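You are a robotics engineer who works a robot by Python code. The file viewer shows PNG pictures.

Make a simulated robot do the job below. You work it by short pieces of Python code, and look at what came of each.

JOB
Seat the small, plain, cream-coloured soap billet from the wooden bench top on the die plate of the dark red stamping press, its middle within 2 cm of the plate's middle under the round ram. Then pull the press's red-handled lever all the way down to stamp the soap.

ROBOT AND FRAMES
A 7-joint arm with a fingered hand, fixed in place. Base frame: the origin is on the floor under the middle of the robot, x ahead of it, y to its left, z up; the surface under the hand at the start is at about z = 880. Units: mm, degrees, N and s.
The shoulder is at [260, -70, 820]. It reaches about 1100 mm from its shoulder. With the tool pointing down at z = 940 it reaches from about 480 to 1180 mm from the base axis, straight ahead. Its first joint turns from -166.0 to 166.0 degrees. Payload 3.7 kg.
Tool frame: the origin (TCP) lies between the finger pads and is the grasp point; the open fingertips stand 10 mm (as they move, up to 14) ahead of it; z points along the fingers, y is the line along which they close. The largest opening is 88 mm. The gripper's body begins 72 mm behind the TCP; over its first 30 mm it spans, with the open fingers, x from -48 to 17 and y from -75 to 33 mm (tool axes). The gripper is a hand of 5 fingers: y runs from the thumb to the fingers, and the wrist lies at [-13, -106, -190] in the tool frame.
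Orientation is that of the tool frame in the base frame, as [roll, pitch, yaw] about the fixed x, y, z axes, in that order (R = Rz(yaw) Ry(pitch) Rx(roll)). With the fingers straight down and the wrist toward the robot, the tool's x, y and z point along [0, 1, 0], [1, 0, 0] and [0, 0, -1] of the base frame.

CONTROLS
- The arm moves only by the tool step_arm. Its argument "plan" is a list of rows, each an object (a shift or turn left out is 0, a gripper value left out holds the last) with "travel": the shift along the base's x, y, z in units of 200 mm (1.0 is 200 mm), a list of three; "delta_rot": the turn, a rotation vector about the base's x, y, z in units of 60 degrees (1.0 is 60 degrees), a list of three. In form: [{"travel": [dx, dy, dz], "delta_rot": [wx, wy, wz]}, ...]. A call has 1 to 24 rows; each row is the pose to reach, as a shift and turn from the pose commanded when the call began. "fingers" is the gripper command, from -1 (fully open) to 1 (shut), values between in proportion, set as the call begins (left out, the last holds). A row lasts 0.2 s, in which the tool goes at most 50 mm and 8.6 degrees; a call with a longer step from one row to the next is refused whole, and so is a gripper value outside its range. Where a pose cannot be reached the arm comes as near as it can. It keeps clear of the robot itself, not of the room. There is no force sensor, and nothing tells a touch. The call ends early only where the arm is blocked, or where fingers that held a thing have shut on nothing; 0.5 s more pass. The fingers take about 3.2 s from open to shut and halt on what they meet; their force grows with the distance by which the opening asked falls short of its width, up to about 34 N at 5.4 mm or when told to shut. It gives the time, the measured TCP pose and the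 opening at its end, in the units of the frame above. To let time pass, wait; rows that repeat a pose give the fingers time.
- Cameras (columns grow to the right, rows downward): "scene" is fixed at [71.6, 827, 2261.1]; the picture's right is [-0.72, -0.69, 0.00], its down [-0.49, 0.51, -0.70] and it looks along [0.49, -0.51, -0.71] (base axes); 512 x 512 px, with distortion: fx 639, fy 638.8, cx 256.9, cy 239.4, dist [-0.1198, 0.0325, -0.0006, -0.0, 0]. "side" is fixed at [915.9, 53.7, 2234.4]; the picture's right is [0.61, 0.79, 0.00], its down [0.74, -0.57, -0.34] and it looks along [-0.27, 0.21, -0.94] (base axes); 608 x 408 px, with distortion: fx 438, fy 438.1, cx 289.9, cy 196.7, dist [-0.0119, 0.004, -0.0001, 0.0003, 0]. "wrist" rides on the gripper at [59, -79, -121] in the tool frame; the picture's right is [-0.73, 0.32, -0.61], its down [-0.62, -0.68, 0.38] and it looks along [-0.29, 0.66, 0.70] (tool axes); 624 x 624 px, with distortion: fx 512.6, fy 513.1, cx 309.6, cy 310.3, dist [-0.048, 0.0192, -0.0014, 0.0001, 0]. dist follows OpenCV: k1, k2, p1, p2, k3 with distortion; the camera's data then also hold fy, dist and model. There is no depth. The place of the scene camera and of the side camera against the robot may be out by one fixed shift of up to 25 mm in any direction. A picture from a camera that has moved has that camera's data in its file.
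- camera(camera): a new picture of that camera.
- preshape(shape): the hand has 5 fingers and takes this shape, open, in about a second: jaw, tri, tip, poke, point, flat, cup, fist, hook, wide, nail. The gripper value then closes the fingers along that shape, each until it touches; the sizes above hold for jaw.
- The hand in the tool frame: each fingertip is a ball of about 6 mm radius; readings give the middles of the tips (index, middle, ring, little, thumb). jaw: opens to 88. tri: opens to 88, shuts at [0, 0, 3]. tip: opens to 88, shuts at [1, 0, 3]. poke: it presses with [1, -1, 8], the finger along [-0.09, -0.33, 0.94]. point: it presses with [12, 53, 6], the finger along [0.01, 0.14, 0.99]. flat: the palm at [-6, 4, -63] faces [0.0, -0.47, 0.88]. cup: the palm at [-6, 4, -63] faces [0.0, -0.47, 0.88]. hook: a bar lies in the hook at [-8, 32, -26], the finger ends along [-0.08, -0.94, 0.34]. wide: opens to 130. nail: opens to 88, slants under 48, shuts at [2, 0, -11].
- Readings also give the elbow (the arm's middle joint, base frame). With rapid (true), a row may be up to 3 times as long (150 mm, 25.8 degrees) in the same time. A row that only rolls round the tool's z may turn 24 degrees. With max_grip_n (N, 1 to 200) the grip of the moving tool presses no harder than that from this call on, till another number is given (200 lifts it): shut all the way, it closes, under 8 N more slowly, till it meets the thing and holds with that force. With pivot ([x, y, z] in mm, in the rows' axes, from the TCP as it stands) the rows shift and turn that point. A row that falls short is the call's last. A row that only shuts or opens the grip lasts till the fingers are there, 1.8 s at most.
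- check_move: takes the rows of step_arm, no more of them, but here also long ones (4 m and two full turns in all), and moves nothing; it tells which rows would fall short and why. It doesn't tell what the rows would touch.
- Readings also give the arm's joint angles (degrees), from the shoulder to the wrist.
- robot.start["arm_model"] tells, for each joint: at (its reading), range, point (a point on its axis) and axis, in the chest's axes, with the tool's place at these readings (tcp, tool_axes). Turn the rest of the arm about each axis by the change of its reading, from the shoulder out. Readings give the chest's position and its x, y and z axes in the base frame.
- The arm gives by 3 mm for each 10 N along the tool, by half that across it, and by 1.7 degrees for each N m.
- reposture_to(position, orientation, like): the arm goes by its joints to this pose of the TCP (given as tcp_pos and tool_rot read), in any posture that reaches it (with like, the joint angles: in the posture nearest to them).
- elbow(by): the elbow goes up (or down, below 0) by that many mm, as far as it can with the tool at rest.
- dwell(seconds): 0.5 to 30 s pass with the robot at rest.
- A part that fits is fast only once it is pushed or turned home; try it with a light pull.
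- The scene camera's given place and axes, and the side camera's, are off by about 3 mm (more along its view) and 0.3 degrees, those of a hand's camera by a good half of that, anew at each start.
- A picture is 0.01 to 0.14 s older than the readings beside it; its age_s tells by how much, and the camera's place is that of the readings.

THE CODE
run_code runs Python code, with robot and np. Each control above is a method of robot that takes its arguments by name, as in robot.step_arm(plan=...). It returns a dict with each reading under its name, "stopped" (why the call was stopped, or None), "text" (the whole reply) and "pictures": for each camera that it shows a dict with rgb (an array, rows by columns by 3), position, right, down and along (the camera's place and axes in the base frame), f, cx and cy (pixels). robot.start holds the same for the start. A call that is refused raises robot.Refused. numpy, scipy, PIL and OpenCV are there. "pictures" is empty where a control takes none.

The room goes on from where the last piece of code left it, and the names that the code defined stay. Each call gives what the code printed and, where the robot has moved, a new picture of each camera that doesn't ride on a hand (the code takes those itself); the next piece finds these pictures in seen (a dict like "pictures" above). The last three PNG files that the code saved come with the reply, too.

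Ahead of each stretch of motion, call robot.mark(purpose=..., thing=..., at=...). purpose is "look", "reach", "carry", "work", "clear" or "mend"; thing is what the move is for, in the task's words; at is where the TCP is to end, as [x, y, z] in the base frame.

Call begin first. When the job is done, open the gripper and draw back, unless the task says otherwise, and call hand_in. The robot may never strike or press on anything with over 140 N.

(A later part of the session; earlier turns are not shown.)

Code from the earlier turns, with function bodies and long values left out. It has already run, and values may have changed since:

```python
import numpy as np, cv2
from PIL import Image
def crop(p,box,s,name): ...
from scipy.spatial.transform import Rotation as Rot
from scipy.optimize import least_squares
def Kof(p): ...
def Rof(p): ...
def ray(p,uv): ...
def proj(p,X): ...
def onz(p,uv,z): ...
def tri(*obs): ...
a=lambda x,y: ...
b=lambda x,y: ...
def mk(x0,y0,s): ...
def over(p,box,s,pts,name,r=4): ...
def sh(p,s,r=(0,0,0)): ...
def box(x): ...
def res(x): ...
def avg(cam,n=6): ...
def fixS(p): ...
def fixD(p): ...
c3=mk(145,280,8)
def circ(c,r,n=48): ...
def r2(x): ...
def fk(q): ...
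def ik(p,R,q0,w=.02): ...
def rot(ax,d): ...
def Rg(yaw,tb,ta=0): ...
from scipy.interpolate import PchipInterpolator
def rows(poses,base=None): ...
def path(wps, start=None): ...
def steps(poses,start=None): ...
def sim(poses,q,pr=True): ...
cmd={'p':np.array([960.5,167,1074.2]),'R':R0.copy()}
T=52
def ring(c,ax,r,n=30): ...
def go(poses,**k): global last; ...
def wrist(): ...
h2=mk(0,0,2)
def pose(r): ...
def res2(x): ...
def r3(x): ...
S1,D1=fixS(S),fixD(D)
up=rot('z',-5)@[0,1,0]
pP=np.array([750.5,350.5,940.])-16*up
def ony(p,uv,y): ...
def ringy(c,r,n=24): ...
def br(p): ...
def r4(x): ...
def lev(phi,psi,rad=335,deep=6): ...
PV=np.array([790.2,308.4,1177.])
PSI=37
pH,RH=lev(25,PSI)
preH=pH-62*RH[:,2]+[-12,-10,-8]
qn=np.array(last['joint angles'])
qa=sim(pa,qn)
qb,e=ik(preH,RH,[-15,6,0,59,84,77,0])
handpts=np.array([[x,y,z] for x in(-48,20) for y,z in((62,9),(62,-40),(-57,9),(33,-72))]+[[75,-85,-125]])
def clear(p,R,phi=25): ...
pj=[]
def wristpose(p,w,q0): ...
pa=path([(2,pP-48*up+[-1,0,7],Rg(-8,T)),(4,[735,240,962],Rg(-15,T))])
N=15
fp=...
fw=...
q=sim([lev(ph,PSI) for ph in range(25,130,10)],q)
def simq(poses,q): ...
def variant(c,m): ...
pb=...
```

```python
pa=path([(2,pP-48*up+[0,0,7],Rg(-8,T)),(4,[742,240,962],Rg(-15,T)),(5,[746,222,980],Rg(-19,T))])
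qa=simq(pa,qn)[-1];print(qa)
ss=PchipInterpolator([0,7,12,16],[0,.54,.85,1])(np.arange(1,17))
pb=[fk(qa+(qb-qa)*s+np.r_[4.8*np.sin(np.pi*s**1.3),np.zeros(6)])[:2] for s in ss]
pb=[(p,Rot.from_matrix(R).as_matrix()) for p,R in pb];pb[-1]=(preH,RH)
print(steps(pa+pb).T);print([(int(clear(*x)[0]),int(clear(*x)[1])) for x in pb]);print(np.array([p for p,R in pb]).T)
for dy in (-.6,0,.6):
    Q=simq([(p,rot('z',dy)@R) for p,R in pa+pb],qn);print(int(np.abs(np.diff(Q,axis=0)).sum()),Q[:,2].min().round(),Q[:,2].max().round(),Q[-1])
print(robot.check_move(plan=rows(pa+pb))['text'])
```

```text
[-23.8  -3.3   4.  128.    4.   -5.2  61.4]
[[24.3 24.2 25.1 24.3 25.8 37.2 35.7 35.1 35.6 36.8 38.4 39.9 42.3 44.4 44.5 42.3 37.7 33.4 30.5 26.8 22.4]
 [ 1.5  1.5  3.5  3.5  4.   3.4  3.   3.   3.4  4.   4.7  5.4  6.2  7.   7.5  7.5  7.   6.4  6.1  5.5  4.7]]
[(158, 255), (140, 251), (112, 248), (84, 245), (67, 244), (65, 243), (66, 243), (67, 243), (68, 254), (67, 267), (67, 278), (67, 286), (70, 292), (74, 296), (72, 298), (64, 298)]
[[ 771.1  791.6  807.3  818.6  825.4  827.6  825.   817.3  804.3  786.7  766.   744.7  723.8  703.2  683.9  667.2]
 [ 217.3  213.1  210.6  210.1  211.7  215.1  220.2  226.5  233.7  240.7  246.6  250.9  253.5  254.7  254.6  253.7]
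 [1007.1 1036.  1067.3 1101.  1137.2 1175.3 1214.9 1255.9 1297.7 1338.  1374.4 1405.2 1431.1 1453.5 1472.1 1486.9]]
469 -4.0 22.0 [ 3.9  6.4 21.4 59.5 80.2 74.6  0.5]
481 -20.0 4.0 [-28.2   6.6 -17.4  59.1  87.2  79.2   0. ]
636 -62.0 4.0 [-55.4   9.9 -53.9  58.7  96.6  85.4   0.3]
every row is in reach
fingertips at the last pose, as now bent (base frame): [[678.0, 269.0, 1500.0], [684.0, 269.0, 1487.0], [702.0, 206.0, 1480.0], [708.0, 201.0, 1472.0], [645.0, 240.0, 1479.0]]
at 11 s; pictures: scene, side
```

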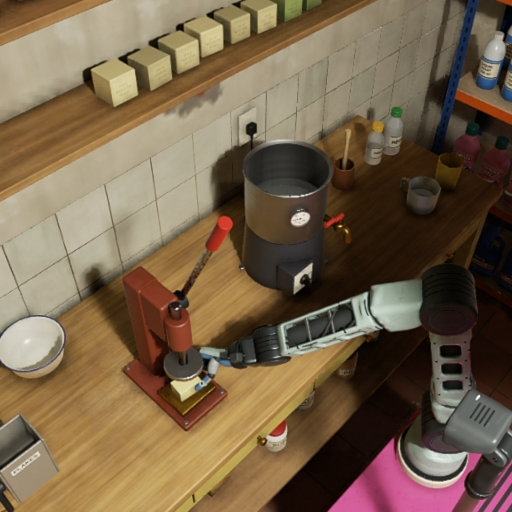

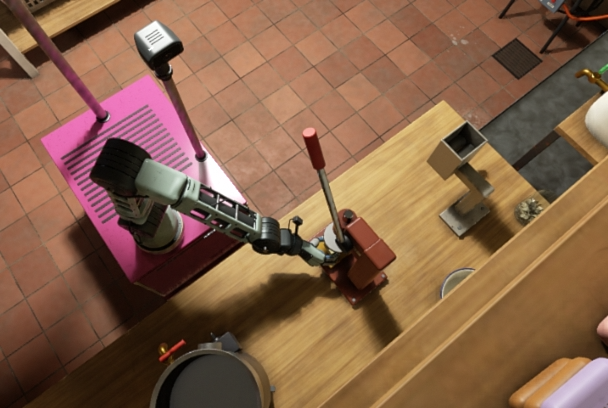

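```python
robot.mark(purpose='clear',thing='soap billet',at=[746,222,980])
r=go([(cmd['p'],cmd['R'])],fingers=-0.5)
assert r['finger_gap']>55
r=go(pa,fingers=-1)
W6=wrist();Image.fromarray(W6['rgb']).resize((936,936),Image.BICUBIC).save('a.png')
crop(seen['scene'],(150,310,270,430),7,'b.png')
```

```text
clock: 12.5
tcp_pos: [747.1, 334.4, 937.2]
tool_rot: [179.8, -52.2, 85.0]
finger_gap: 67.9
shape: tri
fingertips: [[6.6, 39.0, 4.6], [-6.8, 38.6, 3.1], [-20.6, -6.1, -49.3], [-31.5, -6.1, -53.1], [-0.1, -40.0, 2.6]]
joint angles: [-35.0, 7.5, 0.0, 122.2, -27.5, -11.6, 88.8]
elbow: [340.9, -12.8, 1277.0]
joints allow a turn about the tool's z of: [170.0, -340.0]
chest position: [261.0, 0.0, 818.9]
chest axes: [[1.0, 0.0, -0.001], [0.0, 1.0, -0.0001], [0.001, 0.0001, 1.0]]
stopped None err [-2.  -0.2 -2.8] [ 0.2 -0.1 -0.2]
clock: 14.1
tcp_pos: [742.9, 221.5, 977.3]
tool_rot: [179.8, -51.9, 71.1]
finger_gap: 81.2
shape: tri
fingertips: [[8.3, 48.2, 1.8], [-6.3, 49.7, 3.2], [-20.8, -5.8, -46.1], [-30.0, -6.6, -52.3], [0.4, -49.3, 0.0]]
joint angles: [-21.6, -3.6, 6.4, 128.6, 6.0, -5.6, 59.4]
elbow: [268.5, -60.0, 1289.4]
joints allow a turn about the tool's z of: [0.0, -270.0]
chest position: [260.9, -0.1, 818.9]
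chest axes: [[1.0, 0.0, -0.0009], [0.0, 1.0, 0.0], [0.0009, 0.0, 1.0]]
stopped None err [-3.1 -0.5 -2.7] [-0.1 -0.1 -0.1]
at 14 s; pictures: scene, side, a.png, b.png
```

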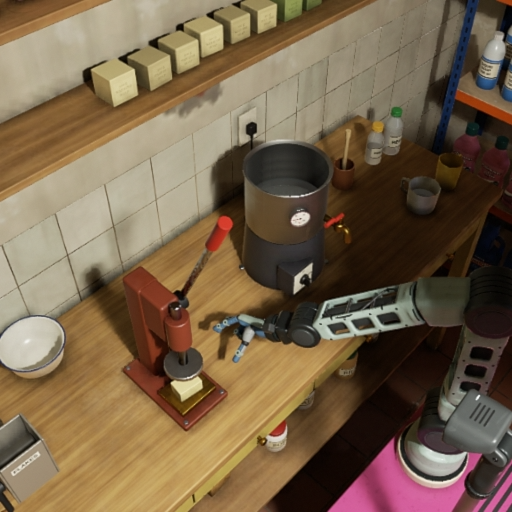

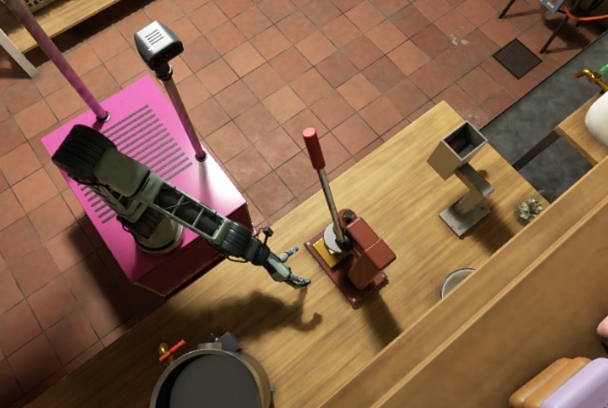

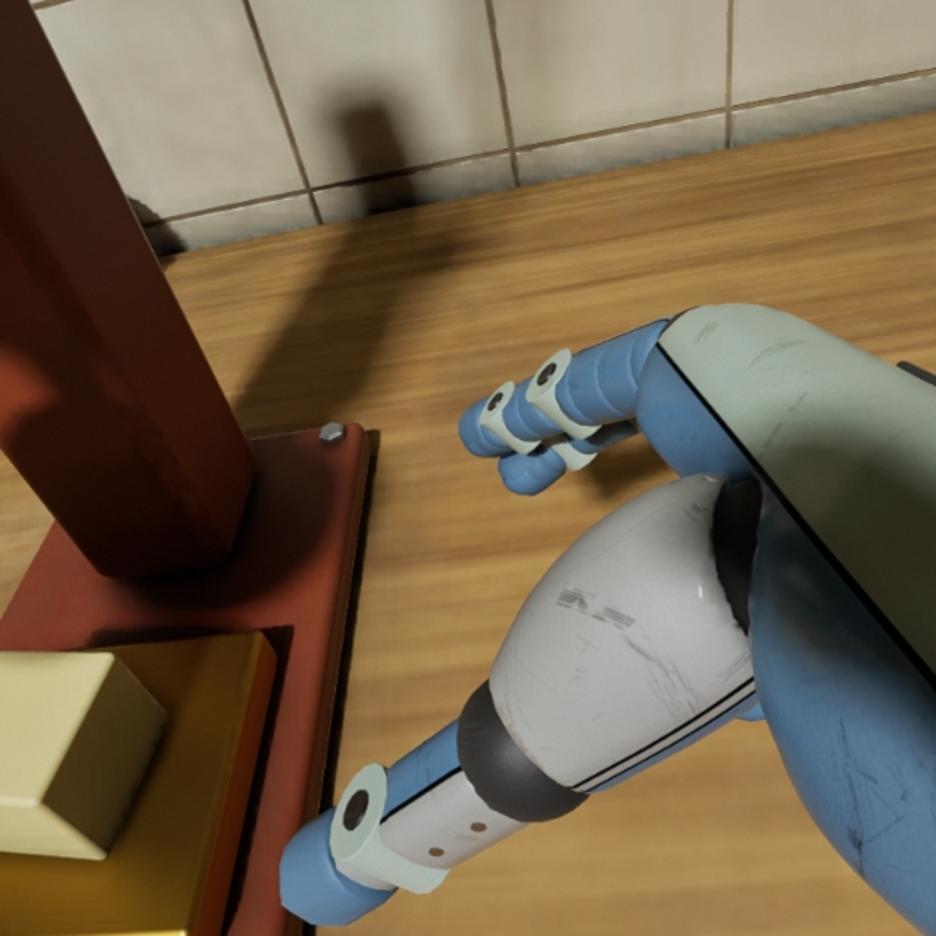

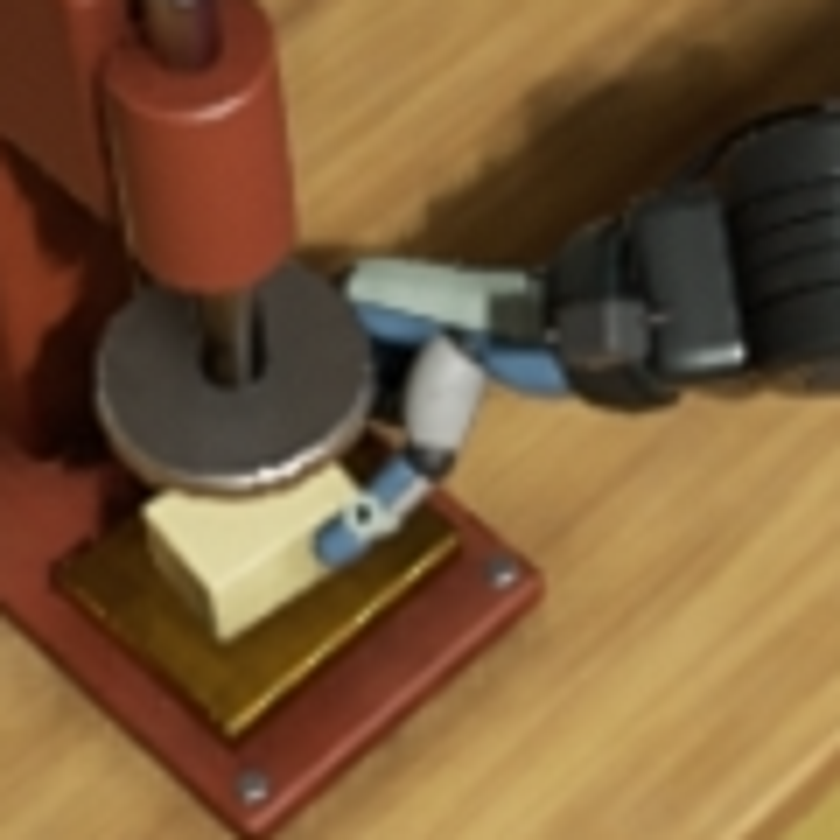

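```python
h15=mk(0,0,1.5)
e1,e2=onz(W6,h15(105,858),915),onz(W6,h15(167,714),915);d=(e2-e1)/np.linalg.norm(e2-e1)
print(e1,e2,'centre',(e1+e2)/2+30.5*np.array([-d[1],d[0],0]),'plate BR',onz(W6,h15(261,631),915))
cmd['p']=cmd['p']+[-2.5,-0.5,-2]
qa=np.array(last['joint angles']);qb2,e=ik(preH,RH,np.r_[qb[0]+5,qb[1],5,qb[3:]])
def rise(k,sw):
    out=[]
    for s in ss:
        q=qa+(qb2-qa)*s+np.r_[sw*np.sin(np.pi*s**1.3),-k*np.sin(np.pi*s),0,k*np.sin(np.pi*s),0,0,0]
        p,R=fk(q)[:2];out.append((p,Rot.from_matrix(R).as_matrix()))
    out[-1]=(preH,RH);return out
for k,sw in ((0,4.8),(4,3.2),(7,2)):
    pb=rise(k,sw);print(k,steps(pb).max(0),min(int(clear(*x)[0]) for x in pb),[int(clear(*x)[1]) for x in pb],max(p[0] for p,R in pb).round())
    for dy in (-.4,0,.4):
        Q=simq([(p,rot('z',dy)@R) for p,R in pb],qa);print('  ',int(np.abs(np.diff(Q,axis=0)).sum()),Q[:,2].min().round(),Q[:,2].max().round(),Q[-1])
```

```text
[724.3 324.  915. ] [765. 319. 915.] centre [748.4 351.8 915. ] plate BR [791.5 294.9 915. ]
0 [44.3  7.4] 60 [256, 254, 251, 249, 248, 247, 247, 247, 258, 270, 281, 289, 294, 297, 298, 298] 825.0
   315 -2.0 13.0 [-13.3   6.2   0.7  59.4  83.9  76.9   0.2]
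   337 -17.0 3.0 [-25.8   6.6 -14.4  59.1  86.7  78.9   0. ]
   363 -32.0 -7.0 [-37.9   7.4 -29.7  58.8  89.9  81.2   0. ]
4 [43.6  7.3] 53 [254, 251, 250, 250, 251, 252, 254, 257, 269, 280, 289, 295, 298, 300, 299, 298] 786.0
   325 -11.0 12.0 [-22.5   6.3 -10.3  59.4  85.7  78.1   0.1]
   345 -22.0 4.0 [-31.6   6.8 -21.6  59.1  88.   79.7   0. ]
   369 -34.0 -3.0 [-41.    7.6 -33.7  58.8  90.8  81.7   0. ]
7 [43.6  7.2] 57 [253, 250, 249, 250, 252, 255, 258, 263, 276, 287, 295, 299, 301, 301, 300, 298] 760.0
   344 -18.0 11.0 [-28.8   6.4 -17.9  59.4  87.   78.9  -0. ]
   363 -27.0 5.0 [-36.3   7.  -27.4  59.1  89.1  80.4  -0. ]
   386 -38.0 -2.0 [-44.2   7.9 -37.8  58.8  91.8  82.3   0. ]
at 14 s; pictures: none, as the robot has not moved
```

```python
pb=rise(7,2.2);pb=[(p,rot('z',-0.5*(1-i/15))@R) for i,(p,R) in enumerate(pb)]
robot.mark(purpose='reach',thing='red-handled lever',at=pH.round().tolist())
r=robot.preshape(shape='jaw');print(r['fingertips'],r['tcp_pos'])
r=go(pb,fingers=-1)
W7=wrist()
def hpts(phi):
    f=np.radians(phi);h=np.array([-np.sin(f),0,np.cos(f)]);n=np.array([np.cos(f),0,np.sin(f)]);t=np.linspace(0,2*np.pi,16,endpoint=False)
    return np.vstack([PV+r_*h+12.5*(np.outer(np.cos(t),n)+np.outer(np.sin(t),[0,1,0])) for r_ in (372,280)])
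over(W7,(0,0,624,624),2,hpts(25),'a.png')
def snap(): return fixS(robot.camera(camera='scene')['pictures']['scene']),fixD(robot.camera(camera='side')['pictures']['side'])
s_,d_=snap();pm,Rm=pose(last);tp=np.array(last['fingertips'])@Rm.T+pm
over(s_,(170,160,310,290),7,np.vstack([tp,hpts(25)]),'b.png',3);over(d_,(230,100,360,220),7,np.vstack([tp,hpts(25)]),'c.png',3)
```

```text
[[5.2, 49.2, 2.1], [-9.8, 49.8, 3.0], [-22.1, 42.1, 1.5], [-36.2, 40.6, -12.2], [0.4, -49.3, 0.0]] [742.7, 221.9, 977.2]
clock: 19.2
tcp_pos: [669.1, 254.2, 1487.8]
tool_rot: [127.8, -65.1, 178.8]
finger_gap: 81.0
shape: jaw
fingertips: [[5.2, 49.2, 2.1], [-9.8, 49.8, 3.0], [-22.7, 50.4, 0.1], [-35.7, 48.2, -16.7], [0.4, -49.3, 0.0]]
joint angles: [-17.9, 6.6, -4.9, 58.4, 84.5, 77.9, 0.6]
elbow: [349.1, -47.1, 1278.7]
joints allow a turn about the tool's z of: [50.0, -100.0]
chest position: [261.0, -0.2, 818.9]
chest axes: [[1.0, 0.0, -0.001], [0.0, 1.0, 0.0001], [0.001, -0.0001, 1.0]]
stopped None err [1.9 0.5 0.9] [-0.3  0.1 -0.5]
at 20 s; pictures: scene, side, a.png, b.png, c.png
```

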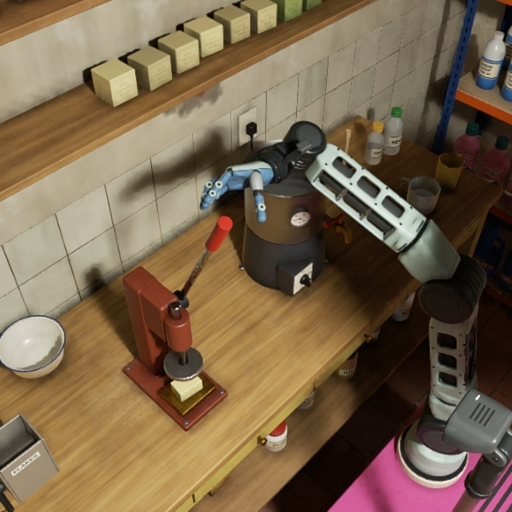

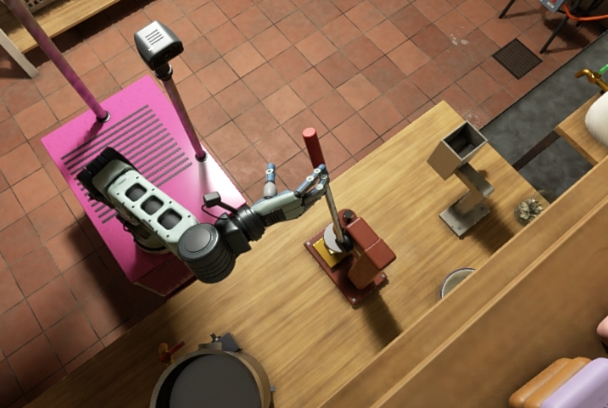

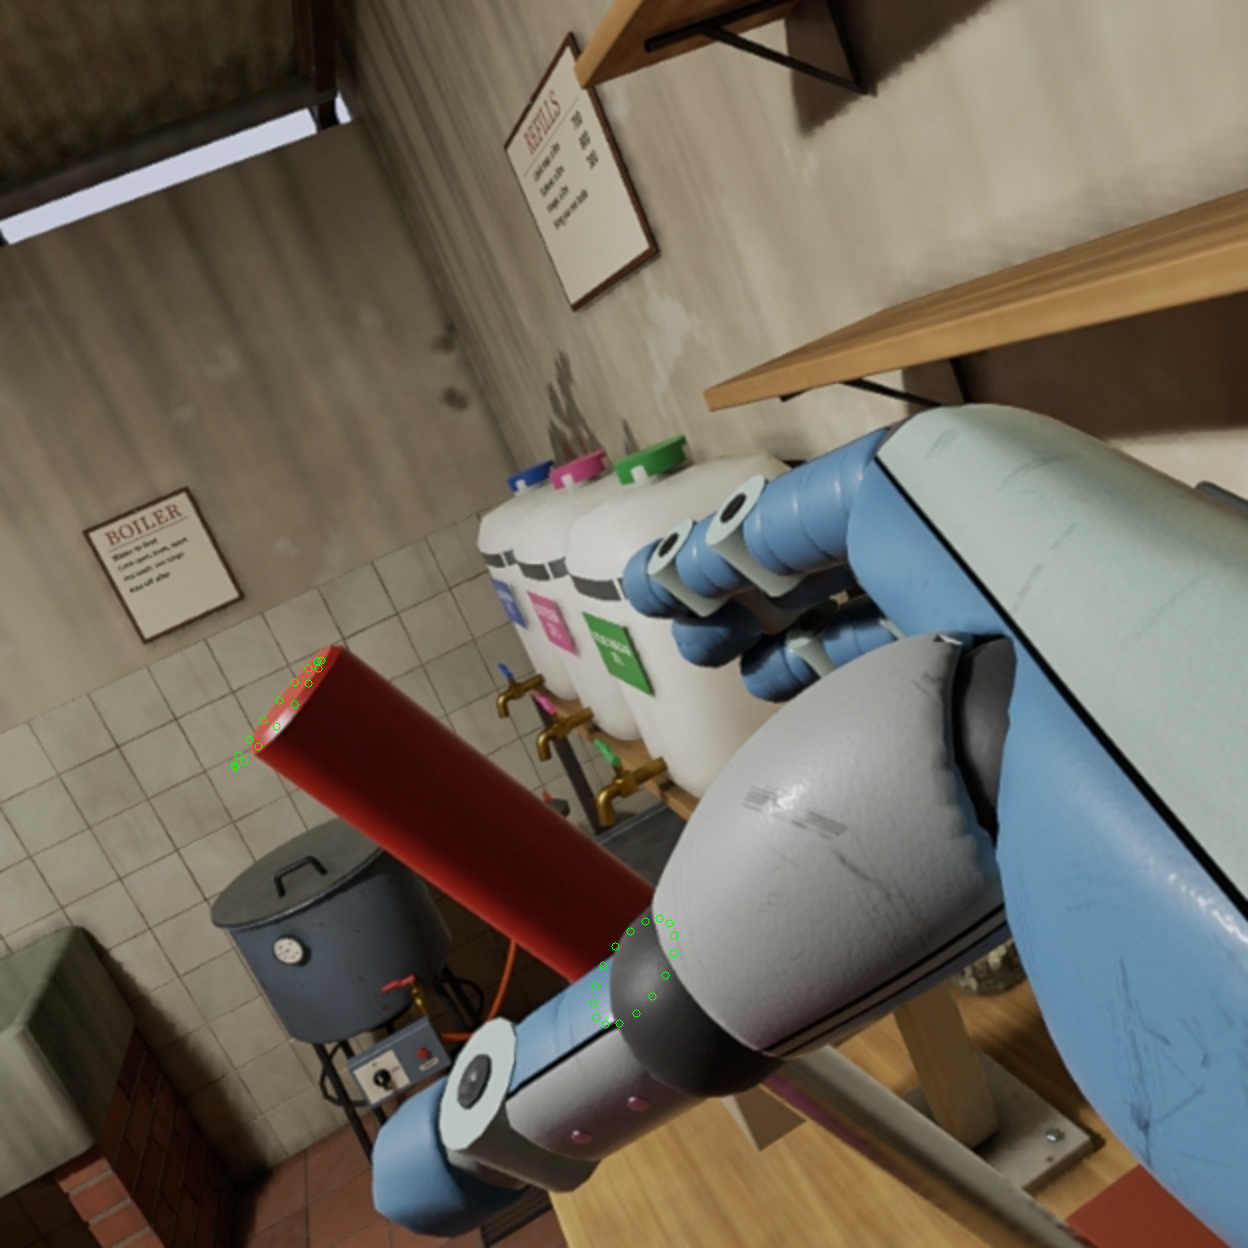

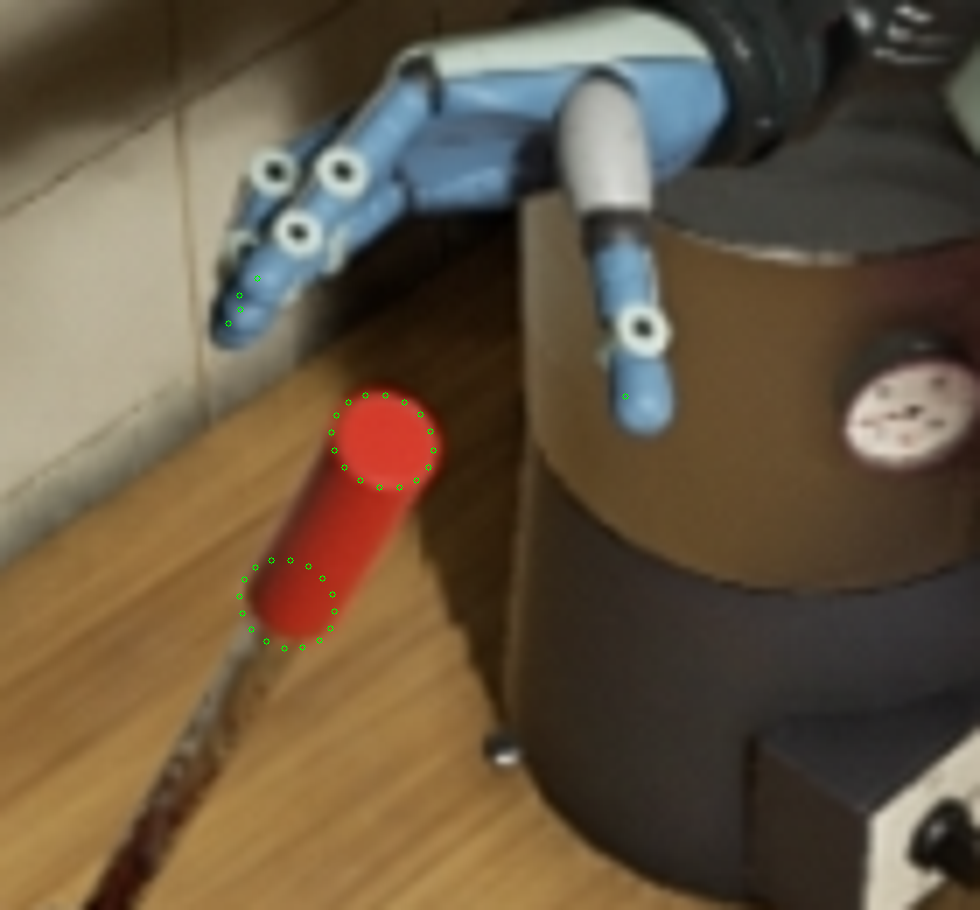

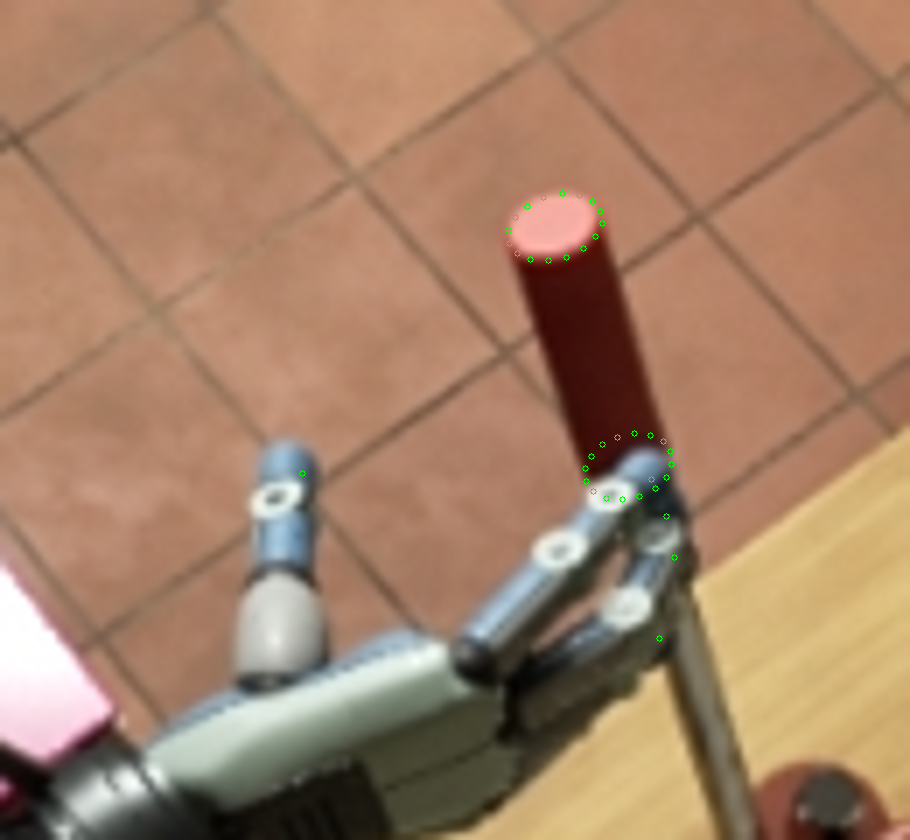

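```python
print(tri((S1,a(624,165)),(D1,b(197,89)),(W7,h2(293,699))), ony(W7,h2(293,699),309.5))
PV=np.array([792.3,309.7,1178.]);cmd['p']=cmd['p']+[1.5,.4,.7]
pH,RH=lev(25,PSI,338,7)
robot.mark(purpose='reach',thing='red-handled lever',at=pH.round().tolist())
r=go(path([(2,pH-18*RH[:,2],RH),(3,pH,RH)]),fingers=-0.5)
assert not r['stopped']
r=go([(pH,RH)],fingers=1,max_grip_n=200)
W8=wrist();over(W8,(0,0,624,624),2,hpts(25),'a.png')
s_,d_=snap();pm,Rm=pose(last);tp=np.array(last['fingertips'])@Rm.T+pm
over(s_,(170,160,310,290),7,np.vstack([tp,hpts(25)]),'b.png',3);over(d_,(230,100,360,220),7,np.vstack([tp,hpts(25)]),'c.png',3)
```

```text
(array([ 634.3,  308.3, 1514.6]), [1.7, 1.0, 2.4]) [ 636.5  309.5 1514.9]
clock: 21.5
tcp_pos: [645.4, 318.3, 1482.0]
tool_rot: [127.6, -65.1, 179.1]
finger_gap: 67.0
shape: jaw
fingertips: [[4.2, 38.0, 3.0], [-8.6, 39.1, 2.1], [-22.9, 40.0, -0.4], [-35.7, 40.1, -12.6], [-0.2, -39.7, 2.2]]
joint angles: [-23.4, 5.6, -1.2, 60.6, 80.4, 69.5, 0.6]
elbow: [338.6, -36.3, 1280.0]
joints allow a turn about the tool's z of: [50.0, -100.0]
chest position: [261.0, -0.1, 818.9]
chest axes: [[1.0, 0.0001, -0.001], [-0.0001, 1.0, 0.0], [0.001, 0.0, 1.0]]
stopped None err [-0.2  3.  -0.6] [-0.3  0.1 -0.4]
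clock: 24.4
tcp_pos: [640.8, 321.2, 1479.7]
tool_rot: [127.1, -64.9, -179.8]
finger_gap: 8.9
shape: jaw
fingertips: [[5.2, 6.0, 1.7], [-7.6, 4.0, 0.9], [-22.5, 8.7, -0.2], [-36.6, 14.6, -10.1], [-0.5, -8.9, 1.5]]
joint angles: [-23.6, 5.4, -0.9, 61.4, 80.7, 69.5, -0.3]
elbow: [338.5, -36.5, 1278.9]
joints allow a turn about the tool's z of: [50.0, -100.0]
chest position: [260.3, -0.9, 819.3]
chest axes: [[1.0, 0.0002, -0.0007], [-0.0002, 1.0, -0.0006], [0.0007, 0.0006, 1.0]]
stopped None err [-4.8  5.9 -2.9] [-0.  -0.1  0.3]
at 24 s; pictures: scene, side, a.png, b.png, c.png
```

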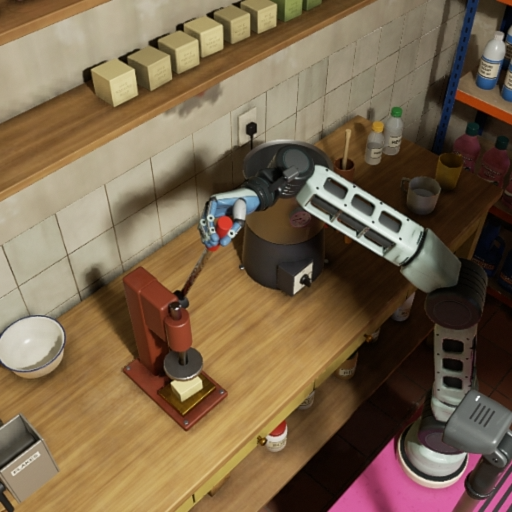

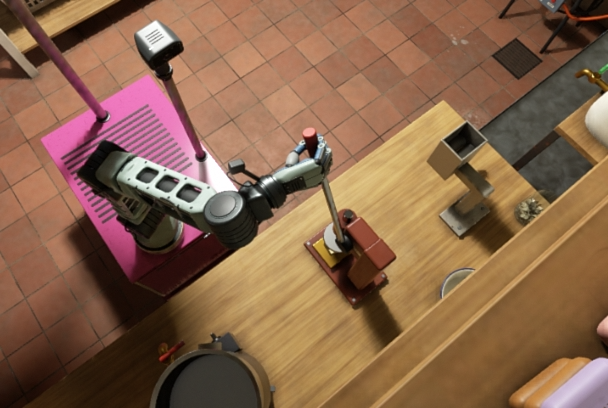

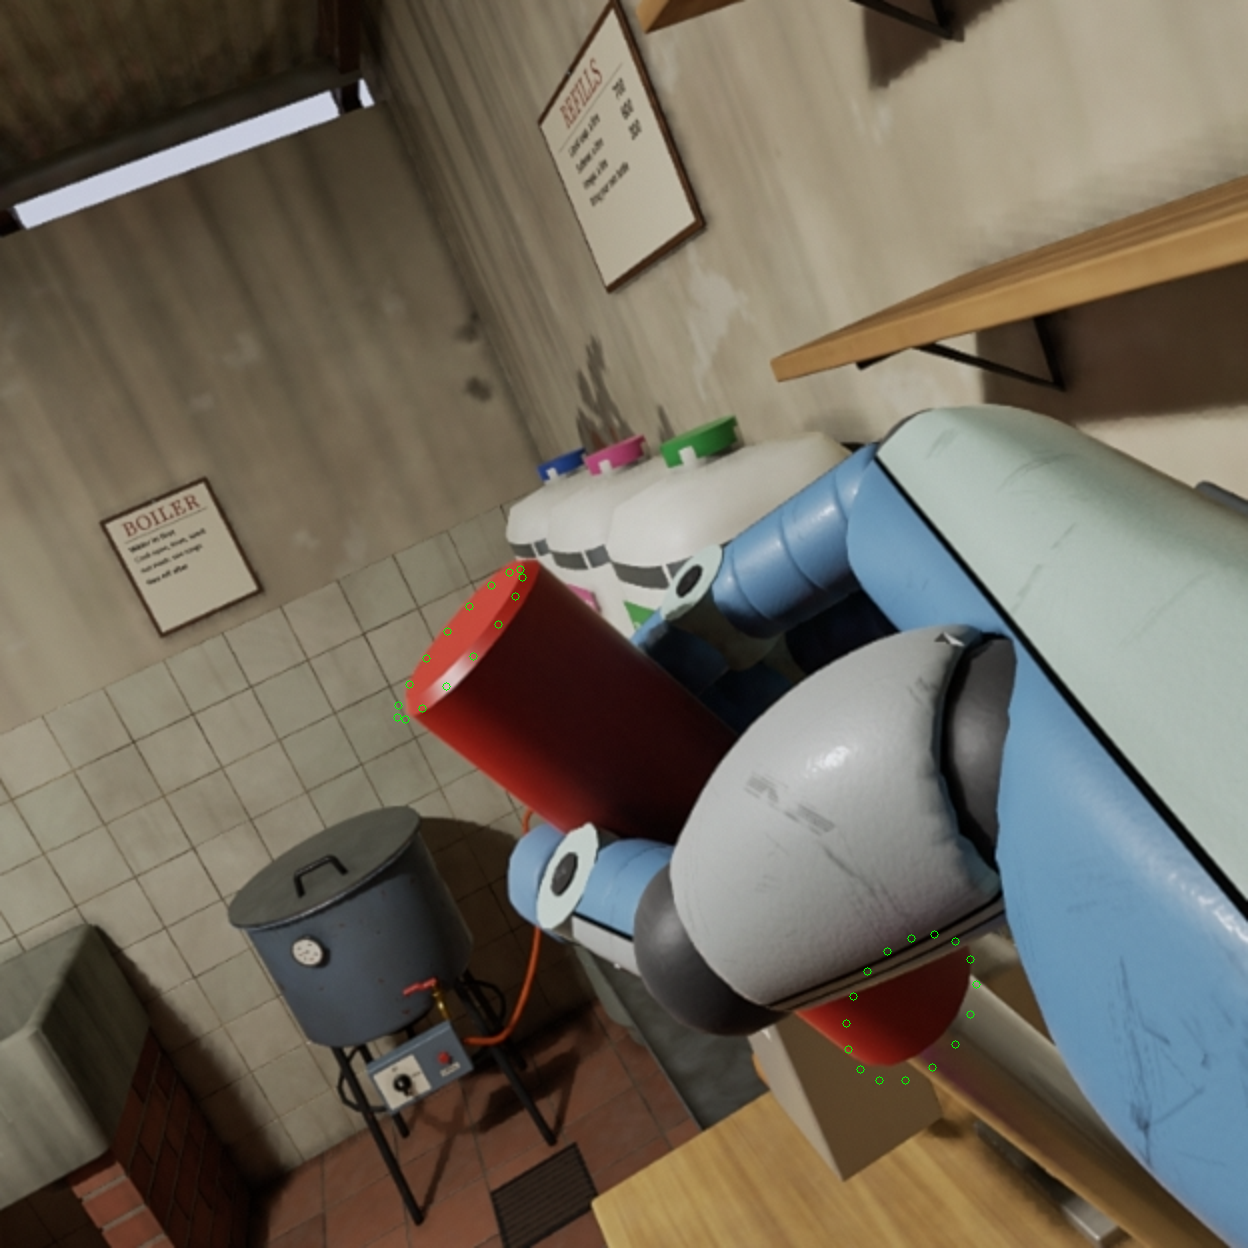

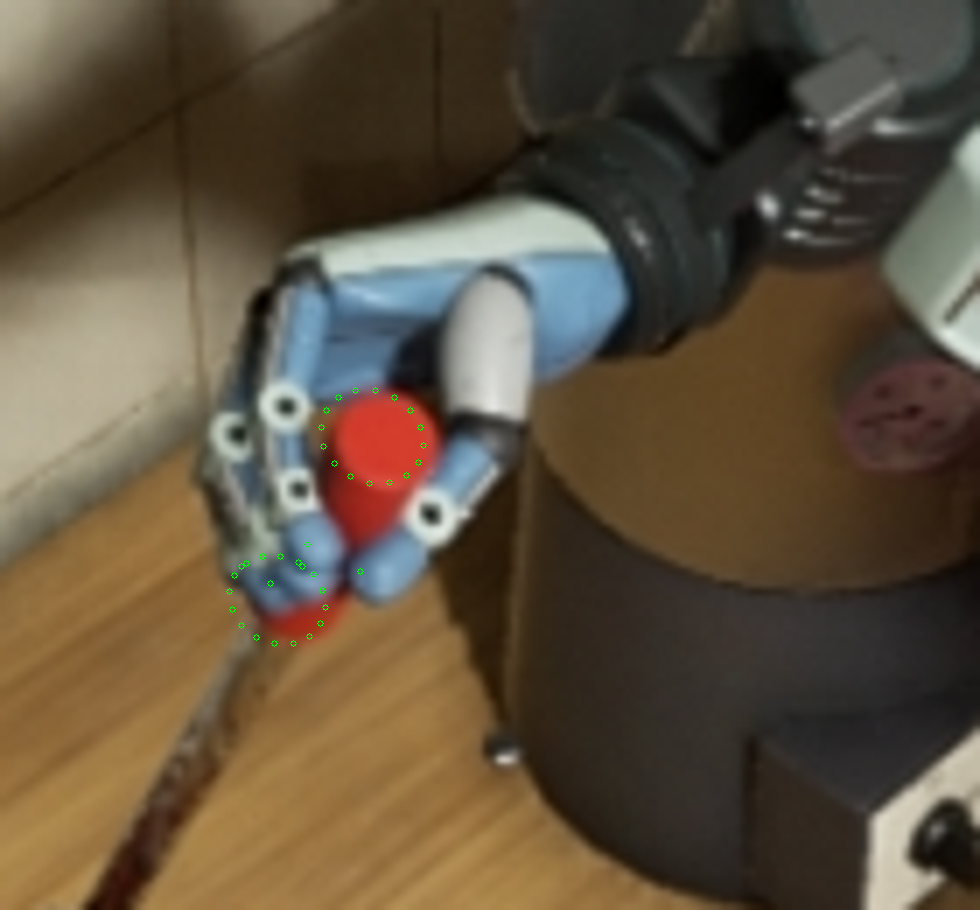

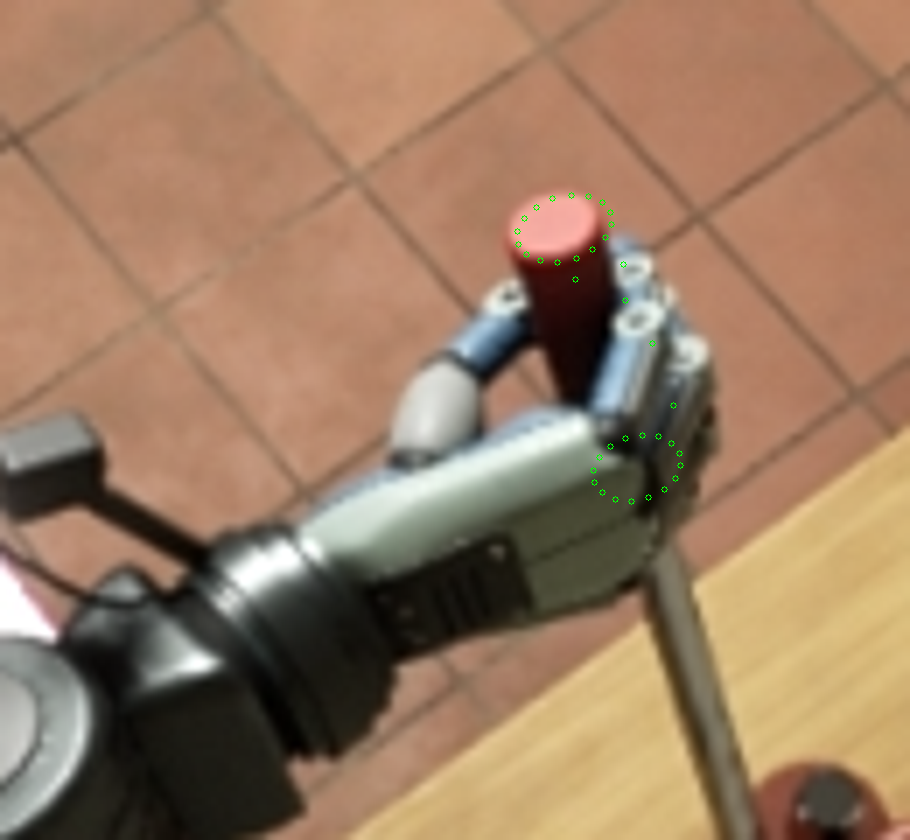

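```python
def L(ph,deep=13): return lev(ph,PSI,338,deep)
robot.mark(purpose='work',thing='red-handled lever',at=L(65)[0].round().tolist())
r=go([L(ph) for ph in (26.5,29,32.5,36.5,40.5,44.5,48.5,52.5,56.5,60,63,65)])
def report(ph):
    pm,Rm=pose(last);f=np.radians(ph);h=np.array([-np.sin(f),0,np.cos(f)]);n=np.array([np.cos(f),0,np.sin(f)])
    e=pm-cmd['p'];print('lag',round(e@n,1),'radial',round(e@h,1),'y',round(e[1],1),'tool err',e@Rm,'force~',(e@Rm)*[6.7,6.7,3.3])
    global s_,d_,w_
    s_,d_=snap();w_=wrist()
    over(w_,(0,0,624,624),1,hpts(ph),'a.png',2)
    over(s_,(130,250,390,450),5,hpts(ph),'b.png',2);crop(s_,(145,280,235,435),8,'c.png')
report(65)
```

```text
clock: 27.2
tcp_pos: [482.5, 322.4, 1313.4]
tool_rot: [126.9, -24.9, -179.4]
finger_gap: 8.4
shape: jaw
fingertips: [[5.5, 7.0, 0.9], [-9.2, 2.5, 0.8], [-23.5, 6.0, -1.2], [-36.6, 14.6, -10.1], [1.4, -5.4, -0.8]]
joint angles: [-31.0, -18.6, 3.0, 106.1, 89.3, 56.5, -62.2]
elbow: [166.1, -123.4, 1278.7]
joints allow a turn about the tool's z of: [190.0, -110.0]
chest position: [260.5, -1.0, 819.3]
chest axes: [[1.0, 0.0001, -0.0008], [-0.0001, 1.0, -0.0005], [0.0008, 0.0005, 1.0]]
stopped None err [-0.2  2.3 -0.4] [ 0.1 -0.1  0.6]
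lag -0.4 radial -0.0 y 2.3 tool err [-0.   1.1  2.1] force~ [-0.2  7.3  6.9]
at 27 s; pictures: scene, side, a.png, b.png, c.png
```

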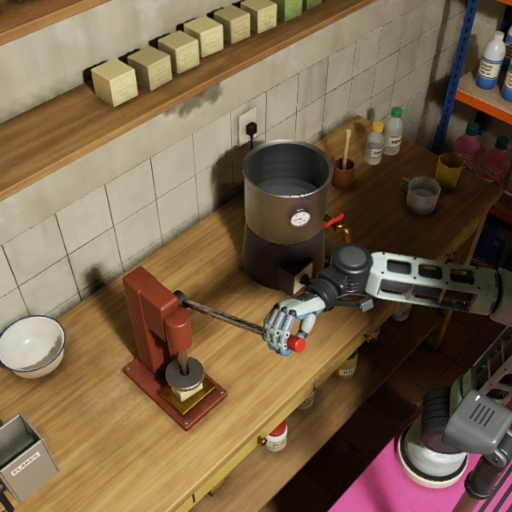

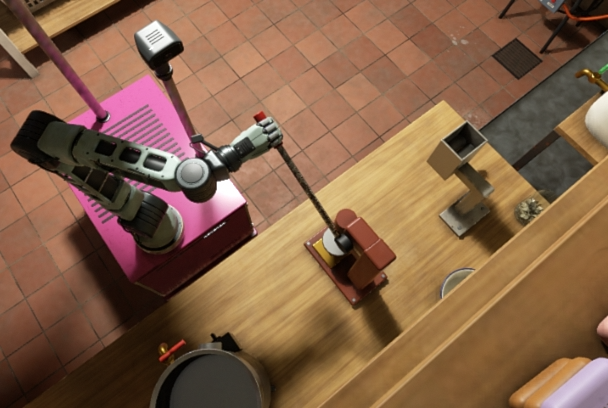

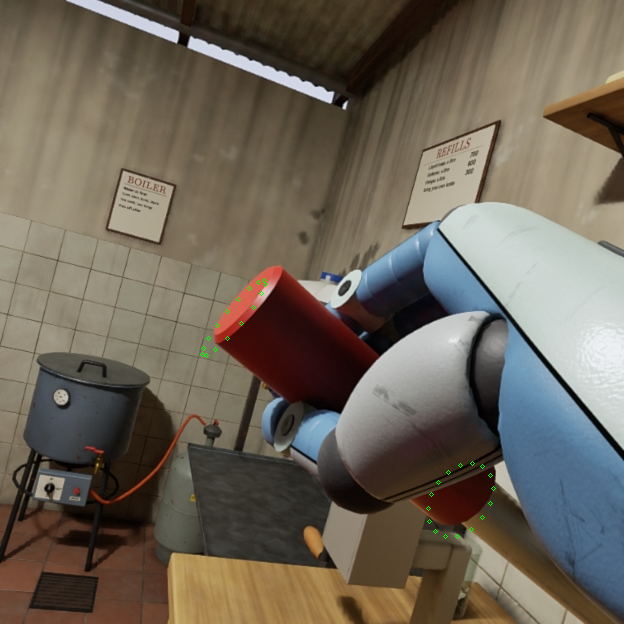

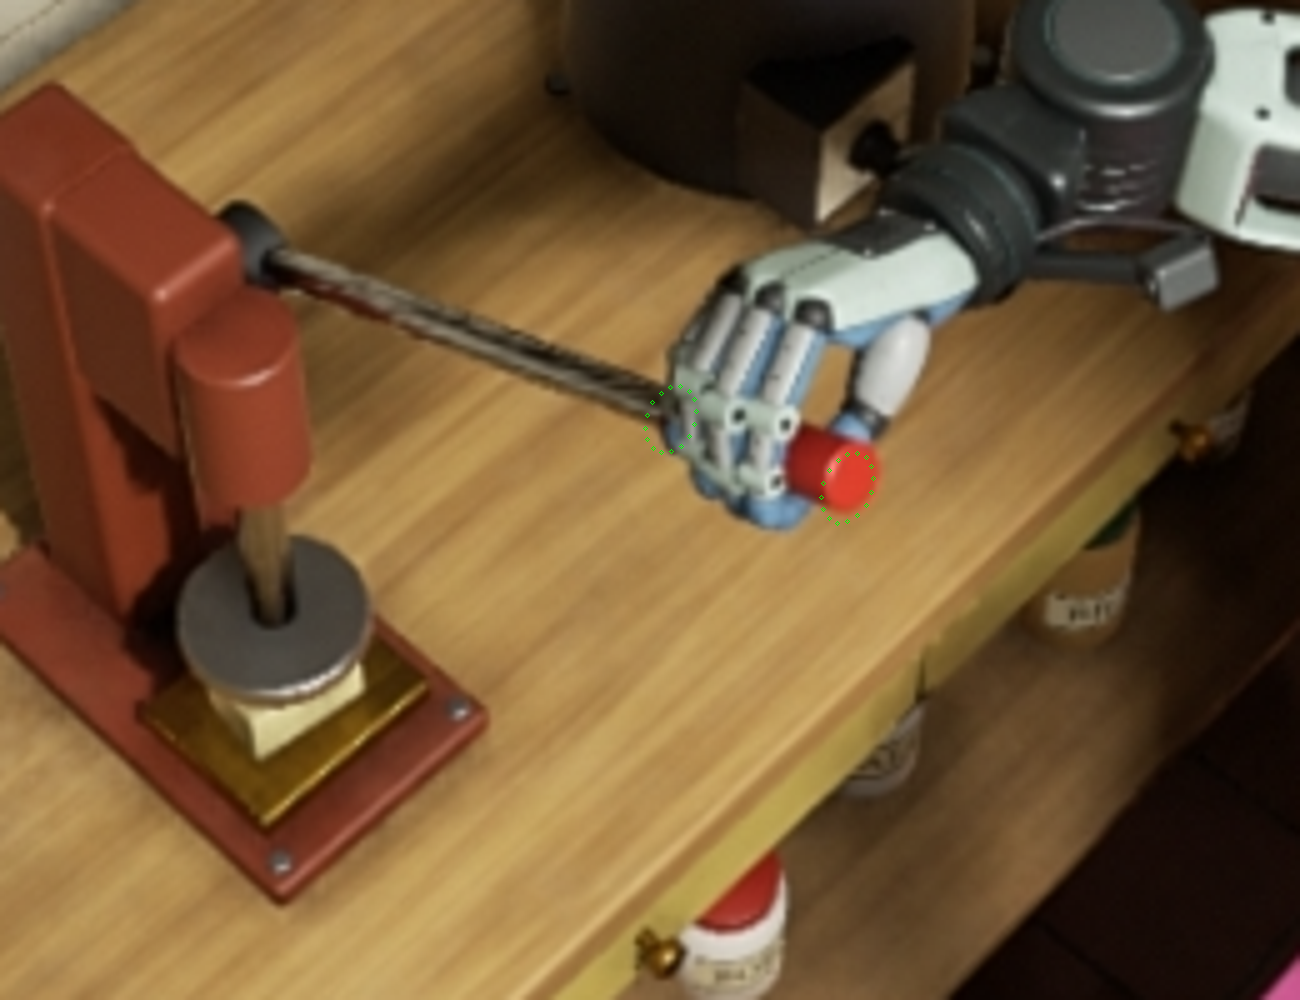

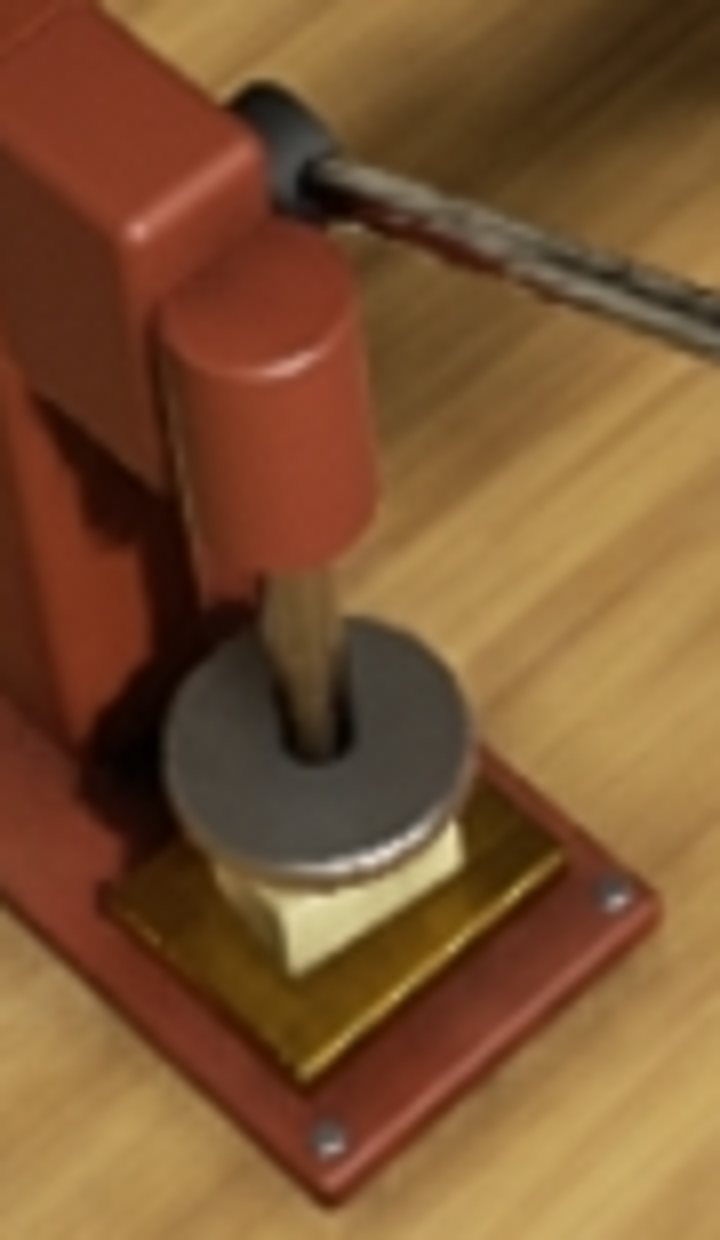

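```python
from scipy.optimize import brentq
def ramz(uv): return brentq(lambda z:np.linalg.norm(onz(S1,c3(*uv),z)[:2]-[750.1,348.7])-43.4,*((990,1040) if uv[1]<830 else (950,1040) if uv[1]<910 else (915,1040)))
z0,z1=ramz((315,813)),ramz((322,893));rate=(z0-z1)/39.4;print(z0,z1,rate,'contact at',64.4+(z1-947)/rate)
end=min(90,64.4+(z1-947)/rate-4)
robot.mark(purpose='work',thing='red-handled lever',at=L(end)[0].round().tolist())
r=go([L(65+(end-65)*s) for s in (.08,.21,.37,.53,.69,.83,.94,1)])
report(end)
```

```text
1012.3188739727807 969.7705148213009 1.0799075926771513 contact at 85.4856141541255
clock: 29.1
tcp_pos: [456.6, 321.2, 1219.7]
tool_rot: [127.2, -8.6, -179.7]
finger_gap: 8.1
shape: jaw
fingertips: [[5.5, 6.2, 0.3], [-9.2, 2.5, 0.8], [-21.3, 5.5, -0.9], [-36.6, 14.6, -10.1], [1.4, -5.4, -0.8]]
joint angles: [-32.2, -22.5, 4.9, 120.5, 97.5, 54.2, -91.3]
elbow: [140.2, -144.4, 1267.3]
joints allow a turn about the tool's z of: [150.0, -120.0]
chest position: [260.6, -1.2, 819.2]
chest axes: [[1.0, 0.0, -0.0008], [0.0, 1.0, -0.0002], [0.0008, 0.0002, 1.0]]
stopped None err [-0.3  1.1 -0.6] [-0.2  0.1  0.3]
lag -0.6 radial 0.2 y 1.1 tool err [0.2 0.2 1.3] force~ [1.1 1.1 4.2]
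at 29 s; pictures: scene, side, a.png, b.png, c.png
```

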